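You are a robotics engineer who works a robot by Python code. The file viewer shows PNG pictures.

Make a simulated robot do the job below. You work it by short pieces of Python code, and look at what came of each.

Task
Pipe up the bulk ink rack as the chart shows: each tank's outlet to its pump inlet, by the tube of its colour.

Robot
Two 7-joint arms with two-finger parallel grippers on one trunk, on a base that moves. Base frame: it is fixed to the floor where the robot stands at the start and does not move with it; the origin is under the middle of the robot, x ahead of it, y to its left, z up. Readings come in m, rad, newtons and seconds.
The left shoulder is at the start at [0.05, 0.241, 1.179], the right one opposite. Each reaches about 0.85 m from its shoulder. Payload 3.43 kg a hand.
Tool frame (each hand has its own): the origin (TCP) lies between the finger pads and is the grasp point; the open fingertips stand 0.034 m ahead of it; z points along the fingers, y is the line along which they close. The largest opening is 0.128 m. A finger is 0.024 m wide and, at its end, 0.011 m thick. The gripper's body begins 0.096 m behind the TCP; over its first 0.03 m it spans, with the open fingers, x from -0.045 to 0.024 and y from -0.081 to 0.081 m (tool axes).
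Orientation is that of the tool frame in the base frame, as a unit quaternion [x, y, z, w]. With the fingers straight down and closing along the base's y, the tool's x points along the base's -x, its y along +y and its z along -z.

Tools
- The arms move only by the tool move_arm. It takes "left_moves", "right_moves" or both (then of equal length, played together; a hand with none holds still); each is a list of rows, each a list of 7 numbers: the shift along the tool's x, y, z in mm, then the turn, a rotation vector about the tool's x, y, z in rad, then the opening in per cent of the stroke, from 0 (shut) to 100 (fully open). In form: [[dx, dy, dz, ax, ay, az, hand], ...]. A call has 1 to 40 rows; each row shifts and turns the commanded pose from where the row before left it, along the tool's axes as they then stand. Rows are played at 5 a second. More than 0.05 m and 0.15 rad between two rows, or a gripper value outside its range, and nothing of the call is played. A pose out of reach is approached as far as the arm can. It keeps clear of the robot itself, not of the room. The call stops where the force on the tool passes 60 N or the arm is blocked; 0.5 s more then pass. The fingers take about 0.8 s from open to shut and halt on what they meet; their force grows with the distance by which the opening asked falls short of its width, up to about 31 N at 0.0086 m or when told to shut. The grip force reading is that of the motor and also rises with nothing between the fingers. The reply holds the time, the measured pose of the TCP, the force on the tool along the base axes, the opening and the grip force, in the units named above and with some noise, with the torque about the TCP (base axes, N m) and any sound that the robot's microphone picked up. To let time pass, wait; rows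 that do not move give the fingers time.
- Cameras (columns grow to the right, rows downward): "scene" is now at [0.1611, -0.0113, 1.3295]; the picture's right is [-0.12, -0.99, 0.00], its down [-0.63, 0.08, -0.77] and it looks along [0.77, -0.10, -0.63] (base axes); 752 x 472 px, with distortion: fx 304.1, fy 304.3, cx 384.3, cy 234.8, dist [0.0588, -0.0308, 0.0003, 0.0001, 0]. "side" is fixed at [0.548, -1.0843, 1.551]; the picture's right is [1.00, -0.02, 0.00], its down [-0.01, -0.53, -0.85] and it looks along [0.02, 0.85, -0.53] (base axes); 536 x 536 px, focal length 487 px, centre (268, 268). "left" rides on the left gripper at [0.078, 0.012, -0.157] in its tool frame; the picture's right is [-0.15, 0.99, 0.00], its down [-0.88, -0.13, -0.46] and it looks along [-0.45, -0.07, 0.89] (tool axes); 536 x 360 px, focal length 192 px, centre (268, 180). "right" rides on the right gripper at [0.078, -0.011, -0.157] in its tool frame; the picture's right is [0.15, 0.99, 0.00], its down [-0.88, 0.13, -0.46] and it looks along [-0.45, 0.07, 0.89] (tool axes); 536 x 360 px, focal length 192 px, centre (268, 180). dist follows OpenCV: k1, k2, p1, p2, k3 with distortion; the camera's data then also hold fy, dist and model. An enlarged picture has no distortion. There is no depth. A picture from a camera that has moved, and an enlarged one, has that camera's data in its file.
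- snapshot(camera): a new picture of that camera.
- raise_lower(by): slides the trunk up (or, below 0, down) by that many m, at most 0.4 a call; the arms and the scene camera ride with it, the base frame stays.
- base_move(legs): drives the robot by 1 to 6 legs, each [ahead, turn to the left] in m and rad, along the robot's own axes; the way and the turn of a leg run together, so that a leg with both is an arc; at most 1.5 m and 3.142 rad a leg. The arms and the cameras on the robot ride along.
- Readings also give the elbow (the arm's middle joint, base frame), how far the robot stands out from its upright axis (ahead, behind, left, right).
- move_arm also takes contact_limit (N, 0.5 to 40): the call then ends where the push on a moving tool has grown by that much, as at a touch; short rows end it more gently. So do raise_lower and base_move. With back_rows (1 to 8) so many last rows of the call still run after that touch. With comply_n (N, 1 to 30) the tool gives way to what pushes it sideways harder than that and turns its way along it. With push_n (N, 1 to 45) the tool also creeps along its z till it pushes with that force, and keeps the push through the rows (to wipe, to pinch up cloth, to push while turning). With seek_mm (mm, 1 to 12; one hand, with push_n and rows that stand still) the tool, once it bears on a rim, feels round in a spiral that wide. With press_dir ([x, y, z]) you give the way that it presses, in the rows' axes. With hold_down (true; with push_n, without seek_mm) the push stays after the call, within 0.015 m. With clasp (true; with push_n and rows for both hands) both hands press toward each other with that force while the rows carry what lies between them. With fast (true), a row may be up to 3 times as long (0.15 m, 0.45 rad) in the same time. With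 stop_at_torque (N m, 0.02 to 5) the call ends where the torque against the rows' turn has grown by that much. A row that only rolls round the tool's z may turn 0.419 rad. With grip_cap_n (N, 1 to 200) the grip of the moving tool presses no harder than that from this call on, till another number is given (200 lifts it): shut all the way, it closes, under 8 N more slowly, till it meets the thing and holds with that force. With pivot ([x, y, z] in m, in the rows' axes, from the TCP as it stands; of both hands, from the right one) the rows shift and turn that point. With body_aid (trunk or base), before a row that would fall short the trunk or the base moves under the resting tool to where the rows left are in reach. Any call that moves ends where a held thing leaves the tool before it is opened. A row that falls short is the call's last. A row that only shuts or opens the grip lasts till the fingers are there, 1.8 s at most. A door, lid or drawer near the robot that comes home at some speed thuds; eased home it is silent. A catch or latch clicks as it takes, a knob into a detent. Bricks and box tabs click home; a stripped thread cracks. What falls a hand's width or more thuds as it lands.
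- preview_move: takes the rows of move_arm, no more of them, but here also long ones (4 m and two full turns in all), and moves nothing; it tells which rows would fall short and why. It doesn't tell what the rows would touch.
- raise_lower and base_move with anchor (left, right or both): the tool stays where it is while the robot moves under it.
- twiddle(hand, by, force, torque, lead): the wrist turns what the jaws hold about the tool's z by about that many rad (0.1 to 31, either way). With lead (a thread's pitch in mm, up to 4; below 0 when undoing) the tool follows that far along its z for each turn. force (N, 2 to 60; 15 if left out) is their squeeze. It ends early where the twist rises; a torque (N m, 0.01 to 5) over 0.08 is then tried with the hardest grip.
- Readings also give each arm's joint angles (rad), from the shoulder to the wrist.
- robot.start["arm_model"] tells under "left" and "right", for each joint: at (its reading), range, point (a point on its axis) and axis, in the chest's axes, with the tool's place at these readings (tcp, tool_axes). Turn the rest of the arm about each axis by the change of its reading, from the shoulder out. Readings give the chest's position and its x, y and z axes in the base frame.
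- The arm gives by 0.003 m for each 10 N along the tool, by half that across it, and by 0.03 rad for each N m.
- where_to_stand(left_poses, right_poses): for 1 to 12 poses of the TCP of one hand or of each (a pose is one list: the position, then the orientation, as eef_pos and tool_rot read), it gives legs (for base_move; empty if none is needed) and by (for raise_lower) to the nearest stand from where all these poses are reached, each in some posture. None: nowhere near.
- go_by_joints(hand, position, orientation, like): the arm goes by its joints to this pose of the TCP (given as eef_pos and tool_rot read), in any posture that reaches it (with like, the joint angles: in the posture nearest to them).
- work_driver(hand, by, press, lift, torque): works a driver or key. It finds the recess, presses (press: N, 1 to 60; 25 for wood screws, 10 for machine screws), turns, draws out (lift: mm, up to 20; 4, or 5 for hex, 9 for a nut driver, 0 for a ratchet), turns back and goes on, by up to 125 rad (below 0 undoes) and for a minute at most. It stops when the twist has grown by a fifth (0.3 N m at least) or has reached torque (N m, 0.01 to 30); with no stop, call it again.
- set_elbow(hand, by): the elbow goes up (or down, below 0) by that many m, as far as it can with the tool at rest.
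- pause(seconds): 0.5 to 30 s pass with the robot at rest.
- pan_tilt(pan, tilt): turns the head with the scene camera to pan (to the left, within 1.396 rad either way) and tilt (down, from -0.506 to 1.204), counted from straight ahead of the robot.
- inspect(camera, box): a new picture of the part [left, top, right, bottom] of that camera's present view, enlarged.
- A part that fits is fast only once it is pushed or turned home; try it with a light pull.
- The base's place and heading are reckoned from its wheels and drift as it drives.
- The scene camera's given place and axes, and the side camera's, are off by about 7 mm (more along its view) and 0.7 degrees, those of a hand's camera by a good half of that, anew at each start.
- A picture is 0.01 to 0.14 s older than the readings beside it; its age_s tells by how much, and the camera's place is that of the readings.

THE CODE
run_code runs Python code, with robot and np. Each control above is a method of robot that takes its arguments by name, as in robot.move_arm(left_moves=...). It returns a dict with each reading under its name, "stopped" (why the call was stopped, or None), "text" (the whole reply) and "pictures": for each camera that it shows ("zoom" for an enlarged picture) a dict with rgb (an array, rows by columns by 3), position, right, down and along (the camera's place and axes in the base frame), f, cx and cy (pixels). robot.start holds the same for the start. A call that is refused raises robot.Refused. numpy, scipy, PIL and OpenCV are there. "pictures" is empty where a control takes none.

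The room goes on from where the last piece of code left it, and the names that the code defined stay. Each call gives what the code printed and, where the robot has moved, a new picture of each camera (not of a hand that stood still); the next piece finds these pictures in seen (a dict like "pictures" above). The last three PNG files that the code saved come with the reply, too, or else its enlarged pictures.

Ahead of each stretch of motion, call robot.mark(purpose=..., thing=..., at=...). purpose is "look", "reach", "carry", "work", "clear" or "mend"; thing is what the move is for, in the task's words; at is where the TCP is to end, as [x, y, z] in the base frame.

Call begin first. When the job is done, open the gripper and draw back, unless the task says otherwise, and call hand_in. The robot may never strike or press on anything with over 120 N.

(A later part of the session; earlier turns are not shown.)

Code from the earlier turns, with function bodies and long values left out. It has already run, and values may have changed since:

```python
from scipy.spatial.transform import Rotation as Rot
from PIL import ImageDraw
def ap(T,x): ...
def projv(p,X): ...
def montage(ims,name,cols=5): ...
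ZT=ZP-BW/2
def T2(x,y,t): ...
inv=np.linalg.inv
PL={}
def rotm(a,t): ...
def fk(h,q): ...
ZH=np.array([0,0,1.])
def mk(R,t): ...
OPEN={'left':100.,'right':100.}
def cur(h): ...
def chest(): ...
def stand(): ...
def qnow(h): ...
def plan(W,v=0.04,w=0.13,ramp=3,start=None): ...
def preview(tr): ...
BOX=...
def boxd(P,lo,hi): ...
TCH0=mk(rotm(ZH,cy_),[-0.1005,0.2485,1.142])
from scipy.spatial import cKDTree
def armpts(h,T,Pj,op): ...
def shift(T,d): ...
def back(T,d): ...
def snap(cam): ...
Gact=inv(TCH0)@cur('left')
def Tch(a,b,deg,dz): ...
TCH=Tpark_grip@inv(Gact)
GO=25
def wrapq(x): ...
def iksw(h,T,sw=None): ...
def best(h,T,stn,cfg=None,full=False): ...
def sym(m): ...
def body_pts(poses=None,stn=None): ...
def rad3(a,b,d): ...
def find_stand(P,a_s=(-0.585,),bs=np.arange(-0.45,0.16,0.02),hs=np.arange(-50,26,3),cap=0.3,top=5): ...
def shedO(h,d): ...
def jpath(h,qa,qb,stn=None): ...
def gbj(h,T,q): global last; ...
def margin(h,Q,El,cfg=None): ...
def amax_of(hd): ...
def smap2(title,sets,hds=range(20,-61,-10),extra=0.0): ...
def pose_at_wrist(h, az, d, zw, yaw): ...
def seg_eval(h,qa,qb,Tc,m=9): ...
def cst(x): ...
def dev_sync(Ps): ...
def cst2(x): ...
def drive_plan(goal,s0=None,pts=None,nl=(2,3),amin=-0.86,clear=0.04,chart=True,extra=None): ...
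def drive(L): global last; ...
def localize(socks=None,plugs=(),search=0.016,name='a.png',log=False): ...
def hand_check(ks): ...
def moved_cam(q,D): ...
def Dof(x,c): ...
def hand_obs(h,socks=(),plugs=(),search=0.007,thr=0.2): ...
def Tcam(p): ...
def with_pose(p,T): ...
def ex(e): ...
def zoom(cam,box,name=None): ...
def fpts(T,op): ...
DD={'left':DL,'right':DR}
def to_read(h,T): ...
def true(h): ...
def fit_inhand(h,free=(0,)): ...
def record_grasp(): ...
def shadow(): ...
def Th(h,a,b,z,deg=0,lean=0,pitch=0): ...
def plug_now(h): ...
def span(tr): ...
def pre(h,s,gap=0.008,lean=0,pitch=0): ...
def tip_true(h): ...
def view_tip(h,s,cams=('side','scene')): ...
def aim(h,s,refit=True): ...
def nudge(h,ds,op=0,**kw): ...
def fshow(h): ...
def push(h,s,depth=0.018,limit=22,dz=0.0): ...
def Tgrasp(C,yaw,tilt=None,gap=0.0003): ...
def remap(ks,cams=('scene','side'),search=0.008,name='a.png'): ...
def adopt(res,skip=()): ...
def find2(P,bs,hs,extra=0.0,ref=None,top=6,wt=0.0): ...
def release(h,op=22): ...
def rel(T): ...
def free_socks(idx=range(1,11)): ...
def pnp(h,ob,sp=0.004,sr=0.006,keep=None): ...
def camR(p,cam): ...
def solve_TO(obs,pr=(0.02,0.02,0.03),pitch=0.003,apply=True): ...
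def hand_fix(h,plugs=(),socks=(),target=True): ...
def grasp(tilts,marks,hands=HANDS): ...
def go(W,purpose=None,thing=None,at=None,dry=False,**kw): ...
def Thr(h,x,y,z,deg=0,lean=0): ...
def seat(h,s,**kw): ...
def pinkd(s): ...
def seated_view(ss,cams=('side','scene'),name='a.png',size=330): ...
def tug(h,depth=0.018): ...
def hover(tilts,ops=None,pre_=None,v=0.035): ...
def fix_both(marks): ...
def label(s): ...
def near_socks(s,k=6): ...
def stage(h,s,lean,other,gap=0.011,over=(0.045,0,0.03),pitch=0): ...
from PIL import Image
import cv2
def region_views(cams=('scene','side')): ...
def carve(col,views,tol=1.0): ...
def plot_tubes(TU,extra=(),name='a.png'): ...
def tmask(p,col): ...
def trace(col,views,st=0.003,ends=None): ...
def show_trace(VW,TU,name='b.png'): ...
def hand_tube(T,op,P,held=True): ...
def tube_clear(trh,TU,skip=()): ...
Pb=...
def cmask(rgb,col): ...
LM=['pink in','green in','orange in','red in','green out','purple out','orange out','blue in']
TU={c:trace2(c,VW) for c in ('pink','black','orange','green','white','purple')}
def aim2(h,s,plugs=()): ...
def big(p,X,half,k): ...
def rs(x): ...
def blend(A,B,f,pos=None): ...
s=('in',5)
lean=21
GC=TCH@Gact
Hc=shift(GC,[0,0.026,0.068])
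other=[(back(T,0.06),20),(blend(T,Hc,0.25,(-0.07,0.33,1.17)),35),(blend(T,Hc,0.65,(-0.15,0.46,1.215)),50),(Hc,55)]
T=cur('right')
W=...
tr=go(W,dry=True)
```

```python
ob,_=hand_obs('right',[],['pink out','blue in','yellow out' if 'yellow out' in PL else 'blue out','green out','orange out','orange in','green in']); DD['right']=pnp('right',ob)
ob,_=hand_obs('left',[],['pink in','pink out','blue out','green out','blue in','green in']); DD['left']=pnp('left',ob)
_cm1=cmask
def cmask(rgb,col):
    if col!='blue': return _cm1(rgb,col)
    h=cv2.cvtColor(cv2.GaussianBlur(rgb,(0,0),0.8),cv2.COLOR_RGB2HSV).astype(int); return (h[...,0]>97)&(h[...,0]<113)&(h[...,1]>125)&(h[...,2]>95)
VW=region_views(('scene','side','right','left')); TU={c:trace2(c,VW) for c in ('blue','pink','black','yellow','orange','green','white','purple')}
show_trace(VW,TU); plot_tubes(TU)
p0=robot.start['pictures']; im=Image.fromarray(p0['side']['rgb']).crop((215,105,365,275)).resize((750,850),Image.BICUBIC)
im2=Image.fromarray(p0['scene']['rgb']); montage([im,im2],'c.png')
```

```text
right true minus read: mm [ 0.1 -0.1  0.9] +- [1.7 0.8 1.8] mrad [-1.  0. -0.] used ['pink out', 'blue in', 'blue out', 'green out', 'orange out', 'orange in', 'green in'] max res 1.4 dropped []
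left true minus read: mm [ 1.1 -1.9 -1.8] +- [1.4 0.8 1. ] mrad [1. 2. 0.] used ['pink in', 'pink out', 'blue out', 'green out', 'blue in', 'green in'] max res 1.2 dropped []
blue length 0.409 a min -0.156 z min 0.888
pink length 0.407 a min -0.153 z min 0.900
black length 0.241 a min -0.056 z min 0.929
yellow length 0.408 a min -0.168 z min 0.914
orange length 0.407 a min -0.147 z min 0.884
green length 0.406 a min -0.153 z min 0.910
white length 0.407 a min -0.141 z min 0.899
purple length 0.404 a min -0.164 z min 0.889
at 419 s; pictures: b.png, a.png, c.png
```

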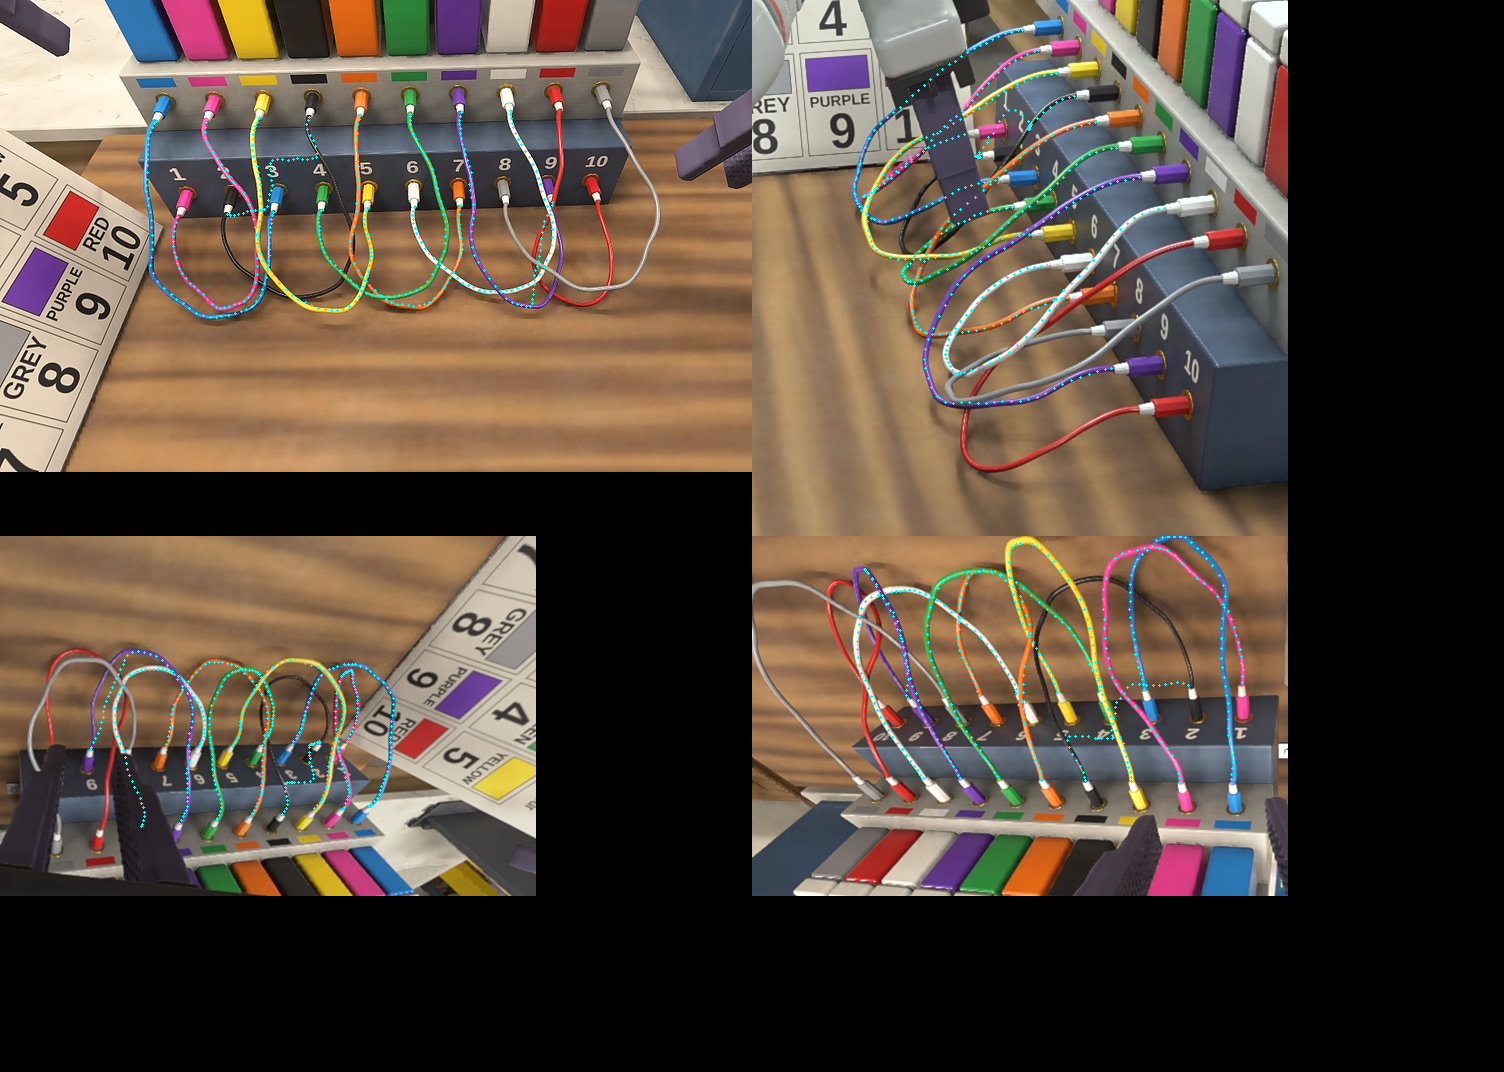

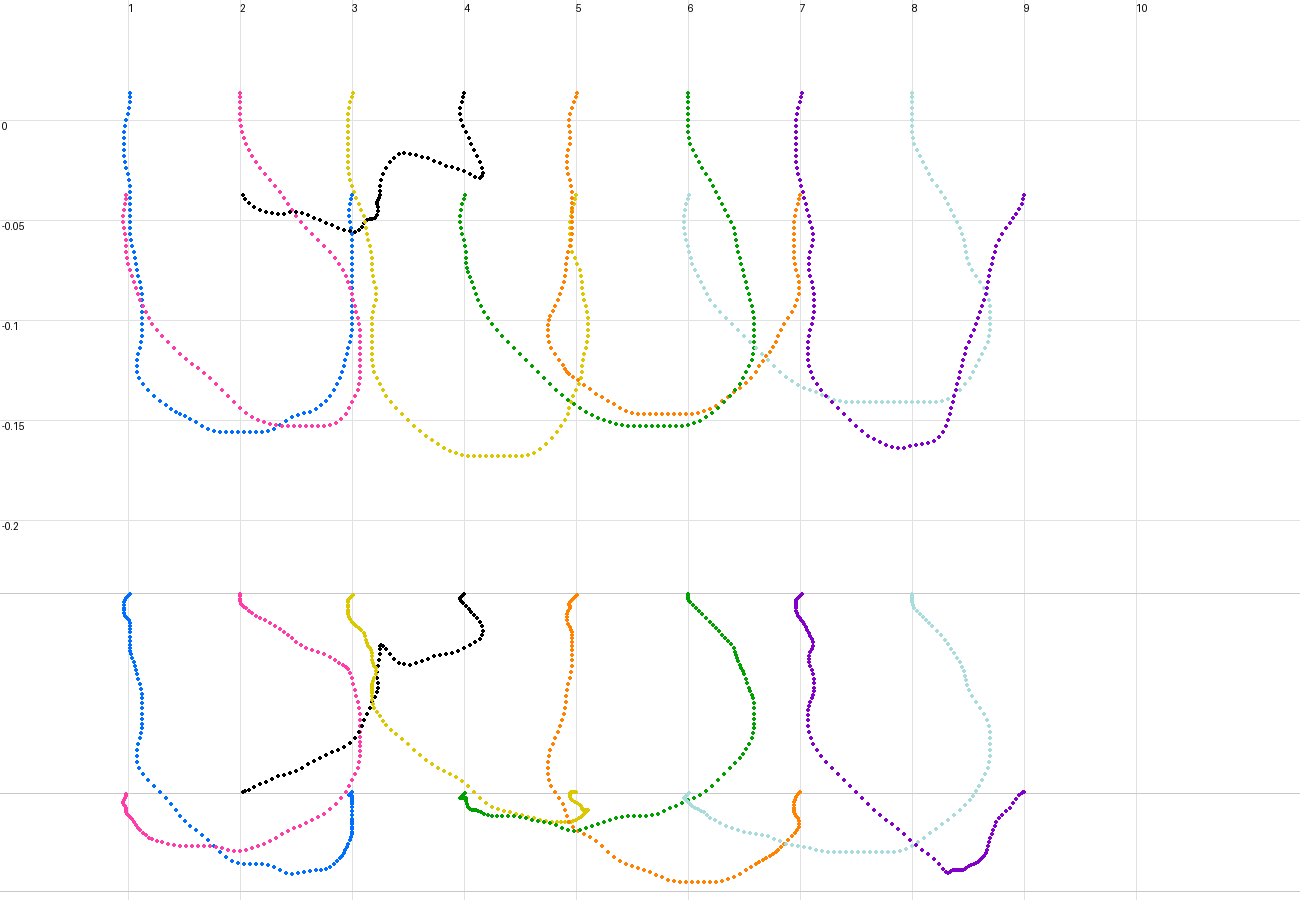

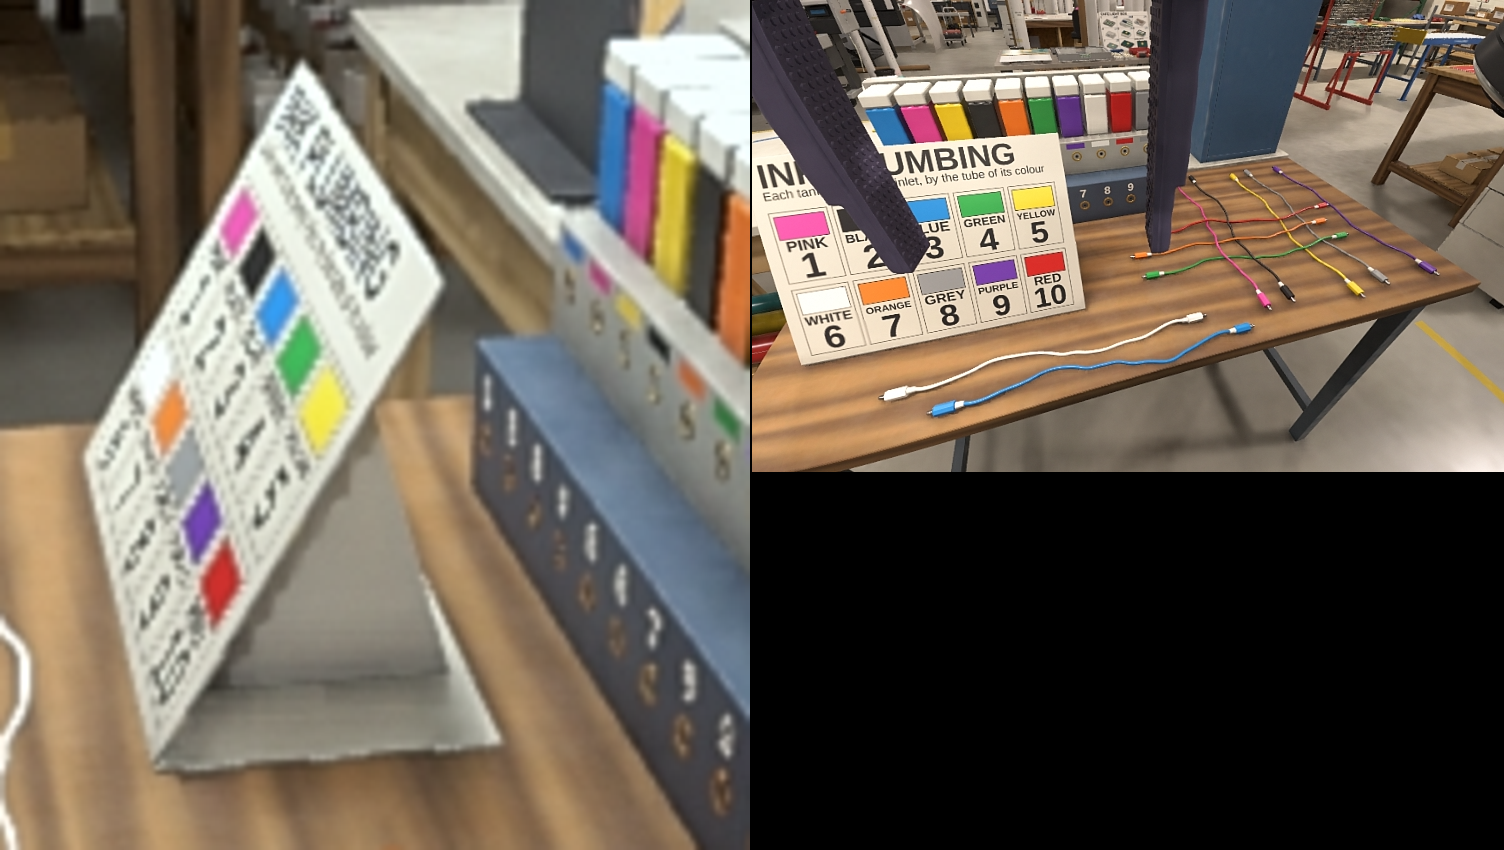

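```python
base=snap('side'); q=camR(base,'side')
def ray(q,u,v): d=q['along']+q['right']*(u-q['cx'])/q['f']+q['down']*(v-q['cy'])/q['f']; return q['position'],d
def onpl(q,u,v,k,val): o,d=ray(q,u,v); return o+d*(val-o[k])/d[k]
cp=lambda x,y:(215+x/5,105+y/5)
for nm,xy in dict(foot_rear=(502,742),foot_front=(153,768),g_rear=(447,672),g_front=(222,688),foot_far=(420,572)).items():
    X=onpl(q,*cp(*xy),2,ZT+0.003); print(nm,X.round(3),'chart frame',ap(inv(TCH0),X).round(3))
bg=onpl(q,*cp(447,672),2,ZT+0.003)[1]
for nm,xy in dict(g_top=(378,420),g_mid=(420,572)).items():
    X=onpl(q,*cp(*xy),1,bg); print(nm,X.round(3),ap(inv(TCH0),X).round(3))
print('top corner',onpl(q,*cp(444,284),2,1.142).round(3))
def chart_overlay(p,T,col=(0,255,255),k=1):
    im=Image.fromarray(p['rgb']); im=im.resize((im.width*k,im.height*k),Image.BICUBIC); d=ImageDraw.Draw(im)
    for P in ([[0,-.21,0],[0,.21,0],[-.15,.21,-.26],[-.15,-.21,-.26],[0,-.21,0]],[[-.15,.21,-.26],[.04,.21,-.26],[.04,-.21,-.26],[-.15,-.21,-.26]]):
        P=np.array(P); P=np.vstack([np.linspace(P[i],P[i+1],40) for i in range(len(P)-1)]); P=P@T[:3,:3].T+T[:3,3]; P=P[(P-p['position'])@p['along']>0.03]
        for x,y in projv(p,P)*k: d.ellipse([x-1,y-1,x+1,y+1],fill=col)
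    return im
ims=[chart_overlay(camR(zoom('side',[160,95,320,225]),'side'),TCH),chart_overlay(camR(zoom('scene',[0,100,260,420]),'scene'),TCH),chart_overlay(moved_cam(camR(snap('left'),'left'),DD['left']),TCH)]
montage(ims,'a.png',2)
```

```text
foot_rear [-0.069  0.034  0.882] chart frame [ 0.037 -0.214 -0.26 ]
foot_front [-0.261  0.042  0.882] chart frame [-0.155 -0.21  -0.26 ]
g_rear [-0.079  0.118  0.882] chart frame [ 0.025 -0.13  -0.26 ]
g_front [-0.21   0.124  0.882] chart frame [-0.106 -0.128 -0.26 ]
foot_far [-0.064  0.248  0.882] chart frame [ 0.037  0.001 -0.26 ]
g_top [-0.123  0.118  1.041] [-0.019 -0.131 -0.101]
g_mid [-0.097  0.118  0.948] [ 0.007 -0.131 -0.194]
top corner [-0.109  0.042  1.142]
at 419 s; pictures: a.png
```

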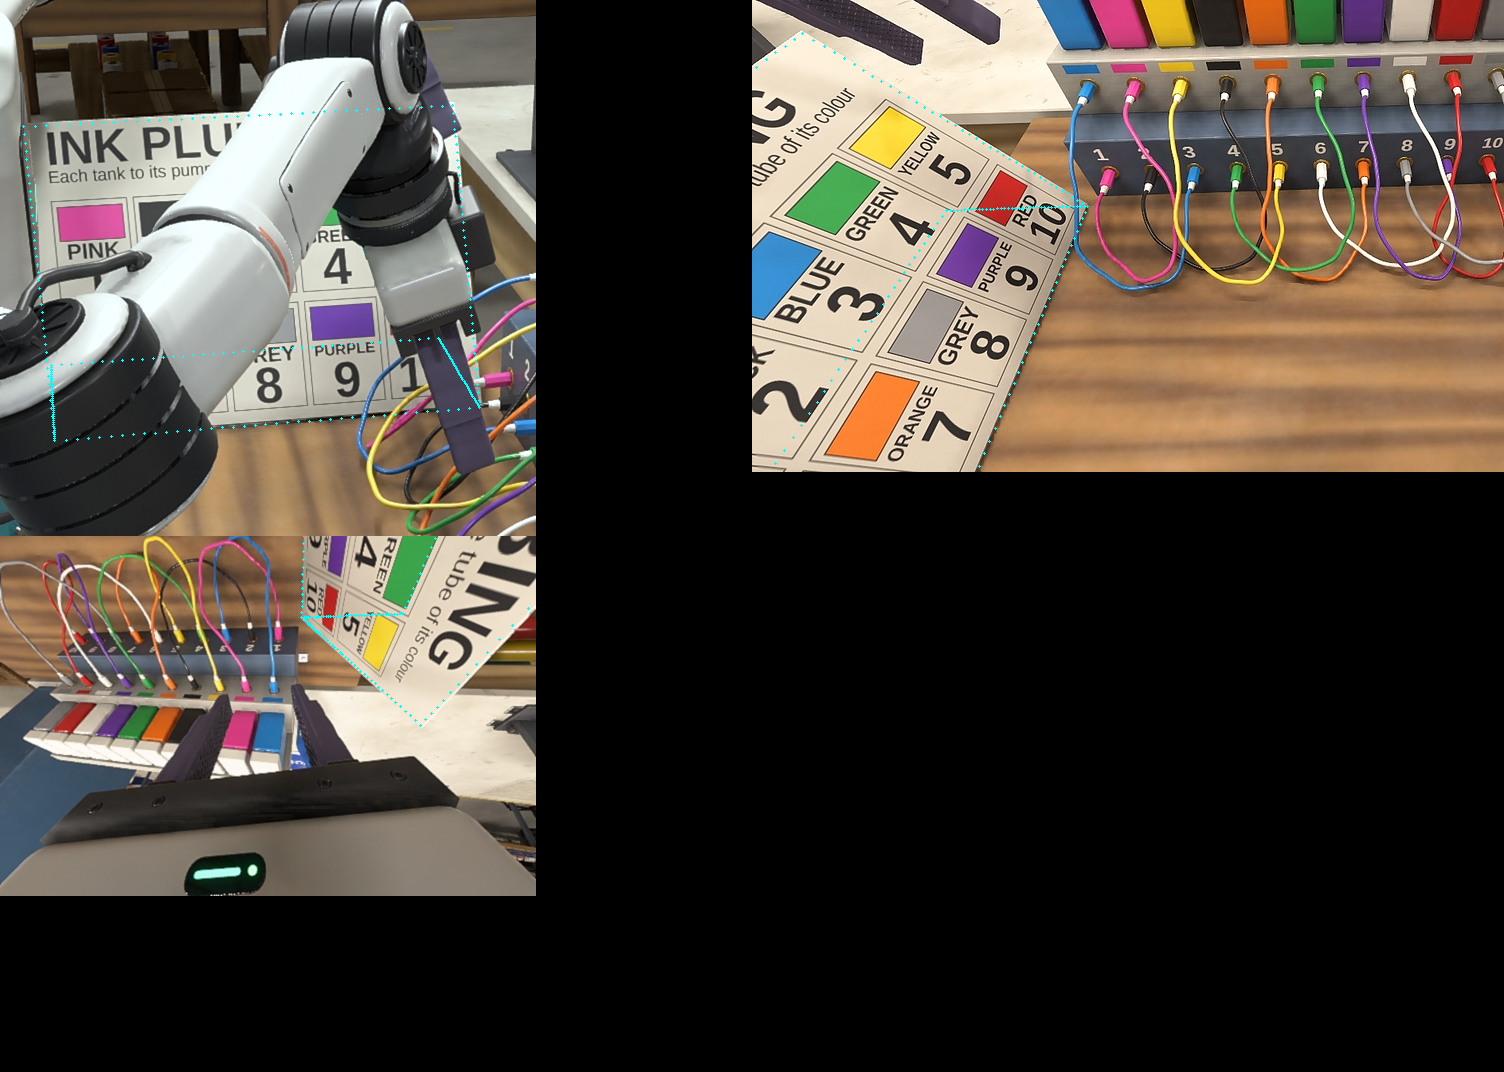

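```python
print('side cam',q['position'].round(3))
for nm,(u,v),b in (('chest',(166,120),0.20),('waist',(175,215),0.12),('waist',(175,215),0.18),('hip',(160,290),0.15)): print(nm,onpl(q,u,v,1,b).round(3))
TU['black']=np.vstack([Pb]+[np.linspace(A,B,12) for A,B in zip([[-0.14,0.145,0.925],[-0.15,0.18,0.912],[-0.135,0.225,0.908],[-0.1,0.26,0.91]],[[-0.15,0.18,0.912],[-0.135,0.225,0.908],[-0.1,0.26,0.91],[-0.04,0.28,0.928]])])
LOOP=np.vstack(list(TU.values())); LOOPC=np.concatenate([[c]*len(P) for c,P in TU.items()])
u=np.linspace(0,1,40)
FOOT=np.array([[x,y,-0.2596] for x in np.linspace(-0.155,0.037,40) for y in np.linspace(-0.212,0.212,85)])
BOARD=np.array([[-0.15*t,y,-0.26*t] for t in u for y in np.linspace(-0.21,0.21,60)])
tri=np.array([np.array([-0.032,-0.055])*(1-t)+t*np.array([-0.15+0.175*w,-0.26]) for t in u for w in u])
GUS=np.vstack([np.c_[tri[:,0],np.full(len(tri),y),tri[:,1]] for y in (-0.13,-0.124,0.124,0.13)])
KD={n:cKDTree(P) for n,P in dict(foot=FOOT,board=BOARD,brace=GUS).items()}
ALLC=np.vstack([FOOT[::7],BOARD[::5]])
def chart_clear(T):
    Q=(LOOP-T[:3,3])@T[:3,:3]; out={}
    for n,k in KD.items(): d=k.query(Q)[0]-0.0022; out[n]=(round(1e3*d.min()),LOOPC[d.argmin()])
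    P=ALLC@T[:3,:3].T+T[:3,3]; s_=stand(); Ti=inv(T2(*s_)); Pr=P@Ti[:3,:3].T+Ti[:3,3]
    out['body']=round(1e3*boxd(Pr,np.array([-0.2,-0.2,0.5]),np.array([0.15,0.2,1.35])).min()); out['rack']=round(1e3*min(boxd(P,*BOX[n]).min() for n in ('base','upper','tanks')))
    return out
FC=np.array([-0.059,0,-0.26]); F0=ap(TCH0,FC)
def Tfoot(da,db,deg,dz=0):
    R=rotm(ZH,np.radians(deg)); return mk(R,F0+[da,db,dz]-R@FC)
def moved(T): return [round(1e3*np.linalg.norm(ap(T,[x,0,z])-ap(TCH0,[x,0,z]))) for x,z in ((-0.15,-0.26),(-0.075,-0.13),(-0.059,-0.26),(0,0),(0.037,-0.26))]
print(BOX)
for da,db,deg in ((-0.035,0,-1.6),(-0.035,0,-8),(-0.033,0,-14),(-0.035,0,-14),(-0.034,-0.005,-16),(-0.033,0,-18),(-0.03,0,-20)):
    T=Tfoot(da,db,deg); print((da,db,deg),chart_clear(T),moved(T),round(best('left',T@Gact,stand()),2),round(best('left',shift(T@Gact,[0.03,0.02,0.065]),stand()),2))
```

```text
side cam [-0.403 -1.081  1.55 ]
chest [-0.433  0.2    1.22 ]
waist [-0.436  0.12   0.992]
waist [-0.438  0.18   0.964]
hip [-0.505  0.15   0.74 ]
{'base': ([0, -0.203, 0.88], [0.175, 0.371, 0.982]), 'upper': ([0.05, -0.203, 0.88], [0.175, 0.371, 1.063]), 'tanks': ([0.061, -0.195, 0.88], [0.175, 0.363, 1.178]), 'back': ([0.155, -0.203, 0.88], [0.175, 0.371, 1.18]), 'table': ([-0.402, -0.706, 0.83], [0.185, 0.532, np.float64(0.8794282854992368)])}
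(-0.035, 0, -1.6) {'foot': (0, np.str_('orange')), 'board': (75, np.str_('yellow')), 'brace': (-2, np.str_('yellow')), 'body': 129, 'rack': 95} [35, 35, 35, 35, 35] 0.29 0.13
(-0.035, 0, -8) {'foot': (0, np.str_('orange')), 'board': (83, np.str_('yellow')), 'brace': (-1, np.str_('yellow')), 'body': 107, 'rack': 80} [36, 35, 35, 36, 37] 0.25 0.07
(-0.033, 0, -14) {'foot': (-1, np.str_('orange')), 'board': (82, np.str_('blue')), 'brace': (2, np.str_('green')), 'body': 89, 'rack': 62} [36, 33, 33, 37, 41] 0.2 0.02
(-0.035, 0, -14) {'foot': (0, np.str_('orange')), 'board': (84, np.str_('blue')), 'brace': (3, np.str_('green')), 'body': 87, 'rack': 64} [38, 35, 35, 39, 43] 0.21 0.02
(-0.034, -0.005, -16) {'foot': (0, np.str_('orange')), 'board': (79, np.str_('blue')), 'brace': (5, np.str_('green')), 'body': 81, 'rack': 58} [35, 33, 34, 41, 47] 0.19 0.01
(-0.033, 0, -18) {'foot': (3, np.str_('orange')), 'board': (77, np.str_('blue')), 'brace': (10, np.str_('green')), 'body': 76, 'rack': 53} [38, 33, 33, 40, 46] 0.19 -1.0
(-0.03, 0, -20) {'foot': (4, np.str_('blue')), 'board': (72, np.str_('blue')), 'brace': (5, np.str_('pink')), 'body': 73, 'rack': 43} [38, 29, 30, 38, 47] 0.16 -1
at 419 s; pictures: none, as the robot has not moved
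```

```python
TFIN=Tfoot(-0.035,0,-14); print('final top centre',TFIN[:3,3].round(4))
def clr_num(T):
    c=chart_clear(T); return min(c['foot'][0],c['board'][0],c['brace'][0]),c['body'],c['rack']
for deg in (80,65,50,35,20,5):
    print('yaw',deg)
    for b in np.arange(0.52,0.24,-0.04):
        print('  b %.2f '%b,' '.join('%d:(%3d,%3d,%.2f)'%((a*1e3,)+clr_num(Tch(a,b,deg,0.025))[:2]+(best('left',Tch(a,b,deg,0.025)@Gact,stand()),)) for a in (-0.18,-0.21,-0.24,-0.27)))
```

```text
final top centre [-0.1372  0.2359  1.142 ]
yaw 80
  b 0.52  -180:( 10,158,0.63) -210:(  7,152,0.61) -240:(  4,147,0.56) -270:(  1,141,0.48)
  b 0.48  -180:( -1,118,0.63) -210:(  0,112,0.56) -240:(  0,107,0.50) -270:( -1,102,0.45)
  b 0.44  -180:( -1, 78,0.50) -210:( -2, 73,0.43) -240:( -2, 68,0.37) -270:( -1, 64,0.31)
  b 0.40  -180:( -2, 39,0.39) -210:( -1, 34,0.31) -240:( -2, 31,0.25) -270:( -1, 25,0.19)
  b 0.36  -180:( -1,  9,0.29) -210:( -1, -2,0.21) -240:( -2, -9,0.14) -270:( -2,-11,0.07)
  b 0.32  -180:( -2,  9,0.21) -210:( -2,-21,0.12) -240:( -1,-43,0.04) -270:( -2,-46,-1.00)
  b 0.28  -180:( -2,  9,0.14) -210:( -1,-21,0.05) -240:( -1,-51,-1.00) -270:( -2,-81,-1.00)
  b 0.24  -180:( -1, 10,0.09) -210:( -2,-20,-0.00) -240:( -1,-50,-1.00) -270:( -1,-80,-1.00)
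yaw 65
  b 0.52  -180:( -1,196,0.48) -210:(  0,184,0.47) -240:(  0,172,0.46) -270:(  0,159,0.44)
  b 0.48  -180:( -1,161,0.55) -210:( -1,148,0.53) -240:(  0,135,0.50) -270:( -1,122,0.47)
  b 0.44  -180:( -2,124,0.59) -210:( -1,111,0.58) -240:( -1,100,0.52) -270:( -1, 87,0.46)
  b 0.40  -180:( -1, 89,0.55) -210:( -1, 76,0.47) -240:( -1, 62,0.40) -270:( -1, 50,0.33)
  b 0.36  -180:( -1, 51,0.45) -210:( -2, 39,0.36) -240:( -1, 29,0.29) -270:( -1, 18,0.22)
  b 0.32  -180:( -2, 20,0.36) -210:( -2,  8,0.27) -240:( -1, -7,0.19) -270:( -1, -9,0.11)
  b 0.28  -180:( -2,-13,0.29) -210:( -1,-18,0.19) -240:( -1,-33,0.11) -270:( -1,-41,0.02)
  b 0.24  -180:( -2,-13,0.23) -210:( -1,-43,0.13) -240:( -1,-58,0.04) -270:( -1,-71,-1.00)
yaw 50
  b 0.52  -180:( -1,212,0.29) -210:( -1,193,0.35) -240:(  1,173,0.34) -270:( 17,154,0.33)
  b 0.48  -180:( -1,181,0.37) -210:( -1,162,0.41) -240:( -1,143,0.40) -270:(  0,123,0.38)
  b 0.44  -180:( -2,151,0.46) -210:( -1,131,0.45) -240:( -1,113,0.44) -270:( -1, 93,0.43)
  b 0.40  -180:( -2,121,0.52) -210:( -1,101,0.49) -240:( -2, 82,0.48) -270:( -1, 64,0.47)
  b 0.36  -180:( -1, 90,0.57) -210:( -1, 71,0.52) -240:( -1, 51,0.43) -270:( -1, 33,0.35)
  b 0.32  -180:( -1, 59,0.52) -210:( -2, 41,0.42) -240:( -1, 23,0.33) -270:( -1,  1,0.25)
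  b 0.28  -180:( -1, 30,0.44) -210:( -1,  9,0.34) -240:( -1,  4,0.25) -270:( -1,-17,0.16)
  b 0.24  -180:( -1,  9,0.38) -210:( -1,-12,0.28) -240:( -1,-23,0.18) -270:( -1,-35,0.09)
yaw 35
  b 0.52  -180:( -1,203,0.16) -210:(  0,178,0.22) -240:( 14,154,0.21) -270:( 30,129,0.22)
  b 0.48  -180:( -1,180,0.21) -210:( -1,155,0.25) -240:( -1,131,0.29) -270:(  1,106,0.28)
  b 0.44  -180:( -1,157,0.30) -210:( -1,132,0.27) -240:( -1,109,0.33) -270:(  0, 83,0.31)
  b 0.40  -180:( -1,134,0.39) -210:( -1,109,0.31) -240:( -2, 86,0.37) -270:(  0, 60,0.35)
  b 0.36  -180:( -2,111,0.44) -210:( -1, 86,0.45) -240:( -1, 63,0.43) -270:( -1, 37,0.40)
  b 0.32  -180:( -1, 88,0.50) -210:( -1, 63,0.48) -240:( -1, 40,0.45) -270:(  1, 15,0.38)
  b 0.28  -180:( -1, 65,0.55) -210:( -1, 41,0.50) -240:( -1, 17,0.40) -270:(  1,  1,0.30)
  b 0.24  -180:( -2, 42,0.55) -210:( -1, 21,0.44) -240:( -2, -3,0.33) -270:( -2,-13,0.23)
yaw 20
  b 0.52  -180:(  0,168,0.04) -210:(  7,140,0.09) -240:( 18,113,0.12) -270:( 28, 84,0.13)
  b 0.48  -180:( -1,155,0.10) -210:(  0,127,0.16) -240:(  0, 99,0.17) -270:(  7, 71,0.18)
  b 0.44  -180:( -1,141,0.17) -210:( -1,113,0.19) -240:( -1, 86,0.23) -270:(  8, 58,0.23)
  b 0.40  -180:( -1,128,0.27) -210:( -1, 99,0.26) -240:(  0, 72,0.25) -270:( 19, 45,0.28)
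  b 0.36  -180:( -2,114,0.33) -210:( -1, 85,0.33) -240:(  1, 58,0.32) -270:( 13, 33,0.29)
  b 0.32  -180:( -1,101,0.38) -210:( -1, 72,0.38) -240:(  2, 44,0.37) -270:(  6, 21,0.38)
  b 0.28  -180:( -1, 88,0.42) -210:( -1, 58,0.44) -240:(  1, 30,0.42) -270:( 11,  9,0.43)
  b 0.24  -180:( -1, 74,0.49) -210:( -1, 45,0.47) -240:(  4, 16,0.47) -270:( 16, -3,0.37)
yaw 5
  b 0.52  -180:(  5,119,-1.00) -210:(  8, 93,-1.00) -240:( 32, 69,0.03) -270:( 60, 52,0.07)
  b 0.48  -180:( -1,109,0.01) -210:(  2, 79,0.08) -240:( 29, 49,0.09) -270:( 58, 21,0.11)
  b 0.44  -180:( -1,106,0.07) -210:(  2, 76,0.11) -240:( 31, 46,0.15) -270:( 61, 16,0.16)
  b 0.40  -180:( -1,102,0.14) -210:(  6, 72,0.15) -240:( 35, 42,0.17) -270:( 57, 12,0.20)
  b 0.36  -180:( -1, 99,0.21) -210:(  7, 69,0.24) -240:( 19, 39,0.23) -270:( 46,  9,0.21)
  b 0.32  -180:( -1, 96,0.27) -210:(  4, 66,0.28) -240:( 19, 36,0.29) -270:( 48,  6,0.29)
  b 0.28  -180:( -1, 92,0.32) -210:(  5, 63,0.32) -240:( 22, 33,0.34) -270:( 51,  3,0.33)
  b 0.24  -180:( -1, 88,0.36) -210:(  5, 59,0.38) -240:( 26, 30,0.38) -270:( 55,  0,0.39)
at 419 s; pictures: none, as the robot has not moved
```

```python
def path_eval(wps,n=5):
    Ts=[Tch(*w) for w in wps]
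    for i in range(len(Ts)-1):
        row=[]
        for f in np.arange(1,n+1)/n:
            T=blend(Ts[i],Ts[i+1],f); row.append('(%3d,%3d,%3d,%.2f)'%(clr_num(T)+(best('left',T@Gact,stand()),)))
        print(wps[i+1],' '.join(row))
for dz in (0.06,0.08,0.10):
    print('dz',dz)
    path_eval([(-0.2265,0.53,89.8,0),(-0.232,0.535,88,dz*0.7),(-0.25,0.52,68,dz),(-0.255,0.46,42,dz),(-0.248,0.37,18,dz),(-0.238,0.30,2,dz*0.6),(-0.232,0.275,-2,0.012),(-0.215,0.265,-4,0.003),(-0.1372,0.2359,-14,0.002)])
```

```text
dz 0.06
(-0.232, 0.535, 88, 0.041999999999999996) ( 45,132, 17,0.54) ( 40,134, 19,0.55) ( 37,136, 21,0.56) ( 34,138, 24,0.56) ( 33,140, 26,0.57)
(-0.25, 0.52, 68, 0.06) ( 16,150, 41,0.57) (  7,156, 51,0.55) (  7,160, 61,0.50) ( -1,164, 71,0.46) (  0,164, 76,0.44)
(-0.255, 0.46, 42, 0.06) (  0,157, 75,0.41) (  1,149, 69,0.37) ( -1,138, 74,0.34) (  0,127, 84,0.33) (  0,114, 96,0.30)
(-0.248, 0.37, 18, 0.06) (  0,101,105,0.28) ( 10, 87,115,0.27) (  3, 74,127,0.24) (  2, 62,139,0.23) (  0, 52,152,0.20)
(-0.238, 0.3, 2, 0.036) ( -1, 47,160,0.24) (  0, 43,168,0.26) ( 10, 40,177,0.27) ( 18, 37,185,0.28) ( 25, 34,194,0.29)
(-0.232, 0.275, -2, 0.012) ( 27, 34,196,0.29) ( 29, 35,197,0.30) ( 31, 35,197,0.31) ( 34, 33,194,0.31) ( 36, 31,192,0.32)
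(-0.215, 0.265, -4, 0.003) ( 33, 33,188,0.32) ( 30, 35,183,0.32) ( 26, 37,179,0.31) ( 23, 39,174,0.31) ( 20, 41,170,0.31)
(-0.1372, 0.2359, -14, 0.002) (  7, 50,150,0.32) (  2, 59,130,0.28) (  1, 68,107,0.27) (  2, 77, 86,0.24) ( -1, 87, 64,0.21)
dz 0.08
(-0.232, 0.535, 88, 0.055999999999999994) ( 43,132, 17,0.54) ( 38,134, 19,0.55) ( 34,136, 21,0.57) ( 33,138, 24,0.58) ( 35,140, 26,0.57)
(-0.25, 0.52, 68, 0.08) ( 22,150, 41,0.58) ( 17,156, 51,0.53) (  2,160, 61,0.48) (  1,164, 71,0.43) (  0,164, 76,0.41)
(-0.255, 0.46, 42, 0.08) ( -1,157, 75,0.38) (  0,149, 69,0.35) ( -1,138, 74,0.31) ( -1,127, 84,0.29) (  0,114, 96,0.27)
(-0.248, 0.37, 18, 0.08) (  7,101,105,0.26) ( 25, 87,115,0.25) ( 14, 74,127,0.19) (  0, 62,139,0.19) (  7, 52,152,0.18)
(-0.238, 0.3, 2, 0.048) ( 10, 47,160,0.22) ( 11, 43,168,0.22) ( 14, 40,177,0.24) ( 20, 37,185,0.25) ( 26, 34,194,0.26)
(-0.232, 0.275, -2, 0.012) ( 27, 34,196,0.28) ( 28, 35,197,0.29) ( 30, 35,197,0.30) ( 33, 33,194,0.31) ( 36, 31,192,0.32)
(-0.215, 0.265, -4, 0.003) ( 33, 33,188,0.32) ( 30, 35,183,0.32) ( 26, 37,179,0.31) ( 23, 39,174,0.31) ( 20, 41,170,0.31)
(-0.1372, 0.2359, -14, 0.002) (  7, 50,150,0.32) (  2, 59,130,0.28) (  1, 68,107,0.27) (  2, 77, 86,0.24) ( -1, 87, 64,0.21)
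dz 0.1
(-0.232, 0.535, 88, 0.06999999999999999) ( 41,132, 17,0.55) ( 36,134, 19,0.56) ( 33,136, 21,0.57) ( 36,138, 24,0.57) ( 41,140, 26,0.57)
(-0.25, 0.52, 68, 0.1) ( 31,150, 41,0.56) ( 16,156, 51,0.51) (  0,160, 61,0.46) (  0,164, 71,0.41) (  8,164, 76,0.38)
(-0.255, 0.46, 42, 0.1) ( 11,157, 75,0.36) ( 13,149, 69,0.32) ( 11,138, 74,0.28) (  6,127, 84,0.26) (  1,114, 96,0.25)
(-0.248, 0.37, 18, 0.1) ( 21,101,105,0.23) ( 34, 87,115,0.17) ( 18, 74,127,0.17) ( 12, 62,139,0.17) ( 24, 52,152,0.16)
(-0.238, 0.3, 2, 0.06) ( 24, 47,160,0.20) ( 25, 43,168,0.20) ( 24, 40,177,0.21) ( 25, 37,185,0.22) ( 28, 34,194,0.24)
(-0.232, 0.275, -2, 0.012) ( 27, 34,196,0.26) ( 27, 35,197,0.28) ( 29, 35,197,0.30) ( 32, 33,194,0.31) ( 36, 31,192,0.32)
(-0.215, 0.265, -4, 0.003) ( 33, 33,188,0.32) ( 30, 35,183,0.32) ( 26, 37,179,0.31) ( 23, 39,174,0.31) ( 20, 41,170,0.31)
(-0.1372, 0.2359, -14, 0.002) (  7, 50,150,0.32) (  2, 59,130,0.28) (  1, 68,107,0.27) (  2, 77, 86,0.24) ( -1, 87, 64,0.21)
at 419 s; pictures: none, as the robot has not moved
```

```python
import time; t0=time.time()
st_=stand(); Ti=inv(T2(*st_)); LP=LOOP[::2]; AC=ALLC[::3]
def quick(T):
    Q=(LP-T[:3,3])@T[:3,:3]; d=min(k.query(Q,distance_upper_bound=0.05)[0].min() for k in KD.values())-0.0022
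    P=AC@T[:3,:3].T+T[:3,3]; Pr=P@Ti[:3,:3].T+Ti[:3,3]
    return min(d,0.05),boxd(Pr,np.array([-0.2,-0.2,0.5]),np.array([0.145,0.2,1.35])).min()
for deg in (78,66,54,42,30,18,8):
    R=[]
    for a in (-0.23,-0.25,-0.27,-0.29,-0.31):
        for b in np.arange(0.30,0.61,0.03):
            for dz in (0.02,0.05,0.08):
                T=Tch(a,b,deg,dz); d,db=quick(T)
                if d<0.015 or db<0.03: continue
                m=best('left',T@Gact,st_); R.append((round(min(d/0.025,db/0.04,m/0.25),2),a,round(b,2),dz,round(d*1e3),round(db*1e3),round(m,2)))
    R.sort(reverse=True); print(deg,[tuple(float(x) for x in r) for r in R[:5]])
print(time.time()-t0)
```

```text
78 [(1.94, -0.23, 0.6, 0.02, 50.0, 233.0, 0.49), (1.9, -0.25, 0.6, 0.02, 50.0, 228.0, 0.47), (1.86, -0.23, 0.57, 0.08, 50.0, 204.0, 0.46), (1.85, -0.27, 0.6, 0.02, 50.0, 225.0, 0.46), (1.81, -0.29, 0.57, 0.02, 50.0, 194.0, 0.45)]
66 [(1.54, -0.23, 0.6, 0.02, 42.0, 252.0, 0.39), (1.5, -0.25, 0.6, 0.02, 50.0, 242.0, 0.38), (1.46, -0.27, 0.6, 0.02, 50.0, 233.0, 0.36), (1.44, -0.31, 0.57, 0.02, 46.0, 190.0, 0.36), (1.41, -0.29, 0.57, 0.02, 35.0, 197.0, 0.38)]
54 [(1.36, -0.31, 0.51, 0.02, 37.0, 137.0, 0.34), (1.32, -0.29, 0.54, 0.02, 39.0, 171.0, 0.33), (1.26, -0.31, 0.54, 0.02, 50.0, 156.0, 0.31), (1.22, -0.27, 0.57, 0.02, 40.0, 205.0, 0.3), (1.22, -0.31, 0.51, 0.05, 35.0, 137.0, 0.3)]
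42 [(1.16, -0.29, 0.51, 0.02, 33.0, 125.0, 0.29), (1.11, -0.29, 0.42, 0.08, 29.0, 74.0, 0.28), (1.11, -0.31, 0.51, 0.02, 46.0, 111.0, 0.28), (1.06, -0.31, 0.42, 0.08, 38.0, 70.0, 0.27), (1.03, -0.25, 0.54, 0.02, 29.0, 175.0, 0.26)]
30 [(0.96, -0.31, 0.42, 0.05, 26.0, 39.0, 0.25), (0.96, -0.31, 0.39, 0.02, 26.0, 38.0, 0.33), (0.93, -0.31, 0.48, 0.02, 23.0, 75.0, 0.25), (0.92, -0.31, 0.39, 0.08, 34.0, 38.0, 0.23), (0.91, -0.27, 0.42, 0.08, 33.0, 78.0, 0.23)]
18 [(0.95, -0.27, 0.39, 0.02, 24.0, 45.0, 0.27), (0.93, -0.27, 0.33, 0.08, 26.0, 37.0, 0.26), (0.88, -0.29, 0.42, 0.02, 38.0, 35.0, 0.25), (0.88, -0.31, 0.45, 0.02, 50.0, 38.0, 0.22), (0.86, -0.27, 0.36, 0.02, 21.0, 45.0, 0.27)]
8 [(0.96, -0.25, 0.3, 0.02, 24.0, 41.0, 0.34), (0.94, -0.25, 0.3, 0.08, 36.0, 41.0, 0.24), (0.93, -0.25, 0.3, 0.05, 23.0, 41.0, 0.29), (0.92, -0.23, 0.3, 0.08, 23.0, 56.0, 0.25), (0.89, -0.25, 0.36, 0.02, 22.0, 41.0, 0.24)]
2.4974067211151123
at 419 s; pictures: none, as the robot has not moved
```

```python
WP=[(-0.229,0.54,89,0.018),(-0.245,0.565,79,0.025),(-0.275,0.56,62,0.025),(-0.295,0.515,44,0.025),(-0.295,0.455,27,0.025),(-0.273,0.385,15,0.022),(-0.248,0.31,4,0.018),(-0.222,0.268,-3,0.006)]
Wc={'left':[(Tch(*w)@Gact,0) for w in WP]}
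sv=OPEN['left']; OPEN['left']=0; trc=plan(Wc,v=0.025,w=0.085,start={'left':GC}); OPEN['left']=sv
Tc=chest(); kdc=cKDTree(ALLC)
for T,o in trc['left']:
    Tq=T@inv(Gact); r=iksw('left',inv(Tc)@T); m=margin('left',r[0],r[1]); ds=[]
    for swd in (60,80,100,120):
        i=np.argmin(np.abs(wrapq(r[2]-np.radians(swd)))-0.01*m); P=fk('left',r[0][i])[1]@Tc[:3,:3].T+Tc[:3,3]; A,rad=armpts('left',T,P,0)
        ds.append('%3d/%.2f'%(1e3*(kdc.query((A[:16]-Tq[:3,3])@Tq[:3,:3])[0]-rad[:16]).min(),m[i]))
    print(Tq[:3,3].round(3),'%3d'%np.degrees(np.arctan2(Tq[1,0],Tq[0,0])),clr_num(Tq),'best %.2f'%m.max(),ds)
T=cur('left')
seq=[(T,50),(blend(T,Hc,0.5,(-0.15,0.47,1.215)),55),(Hc,55),(GC,55)]+trc['left'][2::2]+[(trc['left'][-1][0],0),(shift(TFIN,[0,0,0.002])@Gact,0),(shift(TFIN@Gact,[0.005,0.0,0.06]),70)]
preview({'left':seq});
```

```text
[-0.226  0.53   1.141]  89 (51, 130, 16) best 0.52 [' 87/0.47', '115/0.51', '128/0.42', '128/0.04']
[-0.227  0.533  1.149]  89 (48, 133, 18) best 0.53 [' 85/0.49', '114/0.51', '128/0.40', '128/0.02']
[-0.23   0.543  1.161]  88 (47, 146, 25) best 0.55 [' 81/0.48', '110/0.52', '128/0.36', '128/-1.00']
[-0.238  0.558  1.166]  83 (44, 175, 45) best 0.56 [' 70/0.40', '100/0.55', '122/0.30', '128/-1.00']
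[-0.245  0.565  1.167]  78 (35, 192, 67) best 0.55 [' 61/0.34', ' 93/0.55', '118/0.28', '128/-1.00']
[-0.254  0.565  1.167]  74 (25, 198, 85) best 0.48 [' 54/0.28', ' 89/0.48', '115/0.26', '128/-1.00']
[-0.263  0.563  1.167]  69 (24, 198, 102) best 0.44 [' 50/0.22', ' 85/0.42', '113/0.24', '128/-1.00']
[-0.271  0.561  1.167]  64 (20, 195, 115) best 0.39 [' 46/0.16', ' 82/0.35', '111/0.24', '128/-1.00']
[-0.278  0.558  1.167]  59 (25, 188, 123) best 0.36 [' 45/0.10', ' 81/0.29', '110/0.24', '128/-1.00']
[-0.285  0.548  1.167]  54 (37, 172, 123) best 0.33 [' 43/0.06', ' 80/0.25', '109/0.23', '128/-1.00']
[-0.291  0.534  1.167]  50 (42, 151, 124) best 0.29 [' 42/0.03', ' 79/0.21', '109/0.23', '128/-1.00']
[-0.295  0.519  1.167]  45 (39, 130, 132) best 0.28 [' 41/0.00', ' 79/0.19', '110/0.23', '128/0.00']
[-0.295  0.504  1.167]  40 (31, 111, 139) best 0.28 [' 50/0.03', ' 79/0.17', '110/0.23', '128/0.01']
[-0.295  0.489  1.167]  35 (20, 93, 150) best 0.27 [' 50/0.01', ' 79/0.15', '110/0.23', '128/0.02']
[-0.295  0.471  1.167]  30 (5, 73, 162) best 0.25 [' 49/0.00', ' 79/0.14', '111/0.23', '128/-1.00']
[-0.295  0.45   1.167]  26 (17, 53, 175) best 0.26 [' 48/-0.00', ' 78/0.14', '111/0.23', '128/-1.00']
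[-0.289  0.426  1.166]  21 (22, 39, 182) best 0.27 [' 47/0.01', ' 78/0.15', '111/0.22', '128/-1.00']
[-0.28   0.403  1.165]  17 (33, 31, 184) best 0.27 [' 47/-1.00', ' 78/0.17', '112/-1.00', '128/-1.00']
[-0.271  0.38   1.164]  14 (32, 29, 187) best 0.26 [' 36/-0.00', ' 78/0.19', '112/-1.00', '128/-1.00']
[-0.264  0.356  1.163]  10 (25, 24, 191) best 0.25 [' 35/0.02', ' 79/0.21', '112/-1.00', '128/-1.00']
[-0.257  0.332  1.162]   7 (28, 23, 195) best 0.31 [' 36/0.03', ' 79/0.23', '112/-1.00', '129/-1.00']
[-0.248  0.309  1.16 ]   3 (33, 27, 197) best 0.32 [' 37/0.04', ' 79/0.24', '112/0.18', '129/-1.00']
[-0.236  0.288  1.155]   0 (35, 34, 197) best 0.33 [' 39/0.05', ' 81/0.24', '113/0.24', '129/-1.00']
[-0.227  0.274  1.15 ]  -1 (31, 37, 187) best 0.33 [' 41/0.04', ' 82/0.24', '113/0.25', '129/-1.00']
[-0.222  0.268  1.148]  -2 (27, 38, 179) best 0.33 [' 43/0.04', ' 82/0.24', '114/0.26', '129/-1.00']
preview 18 rows: every row is in reach
at 419 s; pictures: scene, side
```

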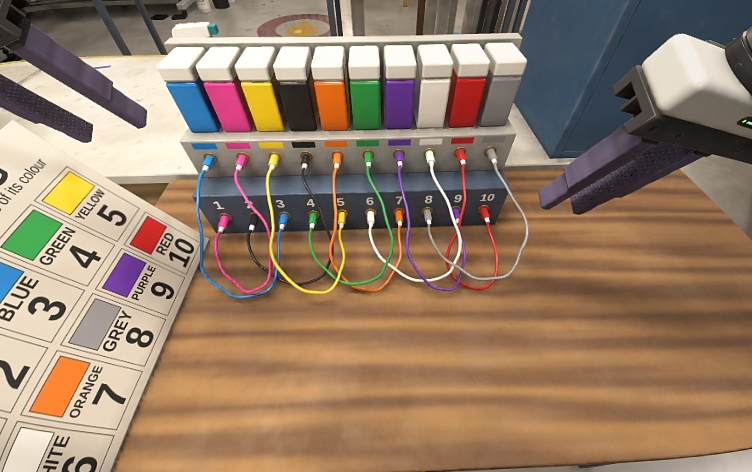

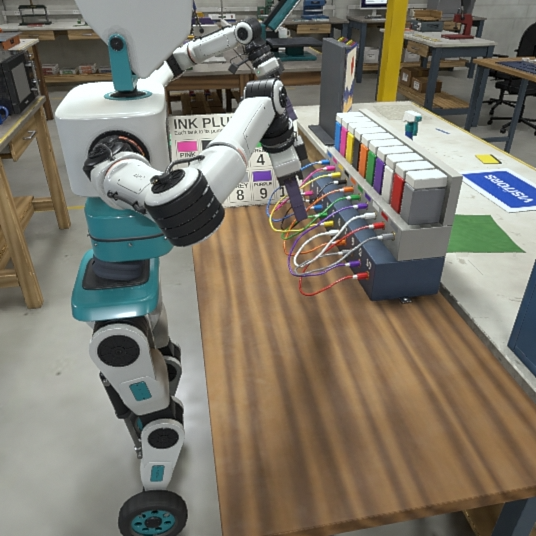

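```python
T=cur('left'); Hc=shift(GC,[0,0.029,0.060])
W={'left':[(blend(T,Hc,0.55,(-0.16,0.48,1.21)),48),(Hc,45)]}
go(W,'reach','chart',GC[:3,3],v=0.03,w=0.10)
DD['left']=np.eye(4)
p=camR(snap('left'),'left'); ims=[chart_overlay(p,TCH,k=2),chart_overlay(camR(zoom('side',[160,60,320,200]),'side'),TCH)]
montage(ims,'a.png',2)
```

```text
left 11 rows; margin 0.49 at 4, end 0.52; jump 2.07 q [ 1.26  2.04 -1.    1.77  2.34 -1.29 -0.05] sw 85 {'chart': (0.029, 7, 182)}
preview 11 rows: every row is in reach
t 421.5 stopped: None stand [-0.5756  0.0473 -0.2974] chest z 1.2319
  left [-0.2267  0.5534  1.1923] F [-0.1155 -0.0816  0.2   ] M [ 0.0279 -0.0149  0.    ] open 0.0577 grip 0.0 q [ 2.21  1.92 -1.55  1.77  2.   -1.61  0.18] elbow [-0.596  0.587  1.179]
  right [-0.183  -0.1771  1.1394] F [0.6621 0.9009 0.9   ] M [ 0.0017  0.0099 -0.02  ] open 0.0318 grip 0.0 q [ 1.97  1.21 -1.53  2.24 -1.36  1.44 -2.03] elbow [-0.408 -0.479  1.282]
at 422 s; pictures: scene, left, side
```

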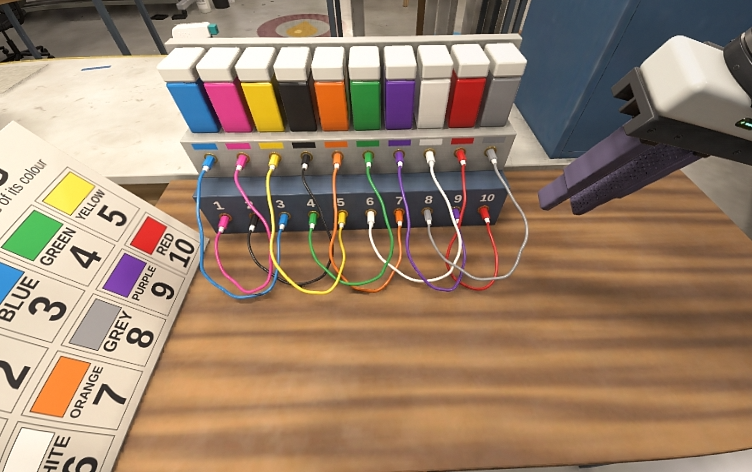

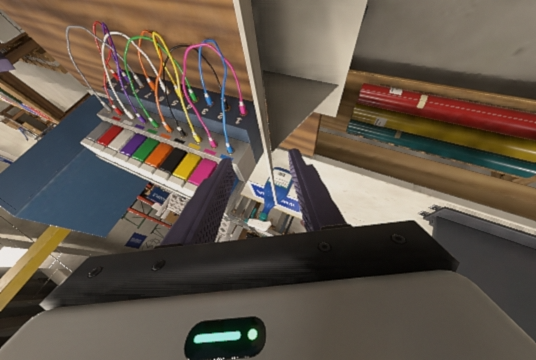

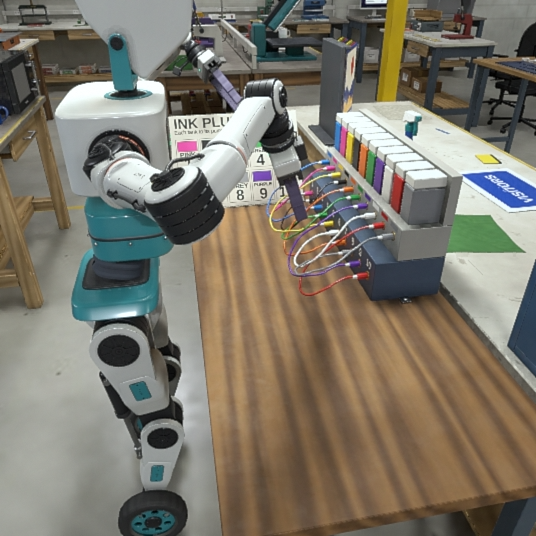

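```python
p=camR(zoom('left',[180,0,380,230]),'left'); im=chart_overlay(p,TCH,k=2); d=ImageDraw.Draw(im)
for x,y in projv(p,GUS[(np.abs(GUS[:,1]+0.124)<1e-4)][39::40]@TCH[:3,:3].T+TCH[:3,3])*2: d.ellipse([x-1,y-1,x+1,y+1],fill=(255,0,255))
im.save('d.png')
print((inv(TCH)@cur('left')).round(4)); print(qnow('left'))
```

```text
[[-0.2963  0.8637 -0.4077  0.0233]
 [ 0.8165  0.0076 -0.5774  0.0004]
 [-0.4956 -0.5039 -0.7074  0.051 ]
 [ 0.      0.      0.      1.    ]]
[ 2.206  1.922 -1.55   1.772  1.997 -1.609  0.183]
at 422 s; pictures: d.png
```

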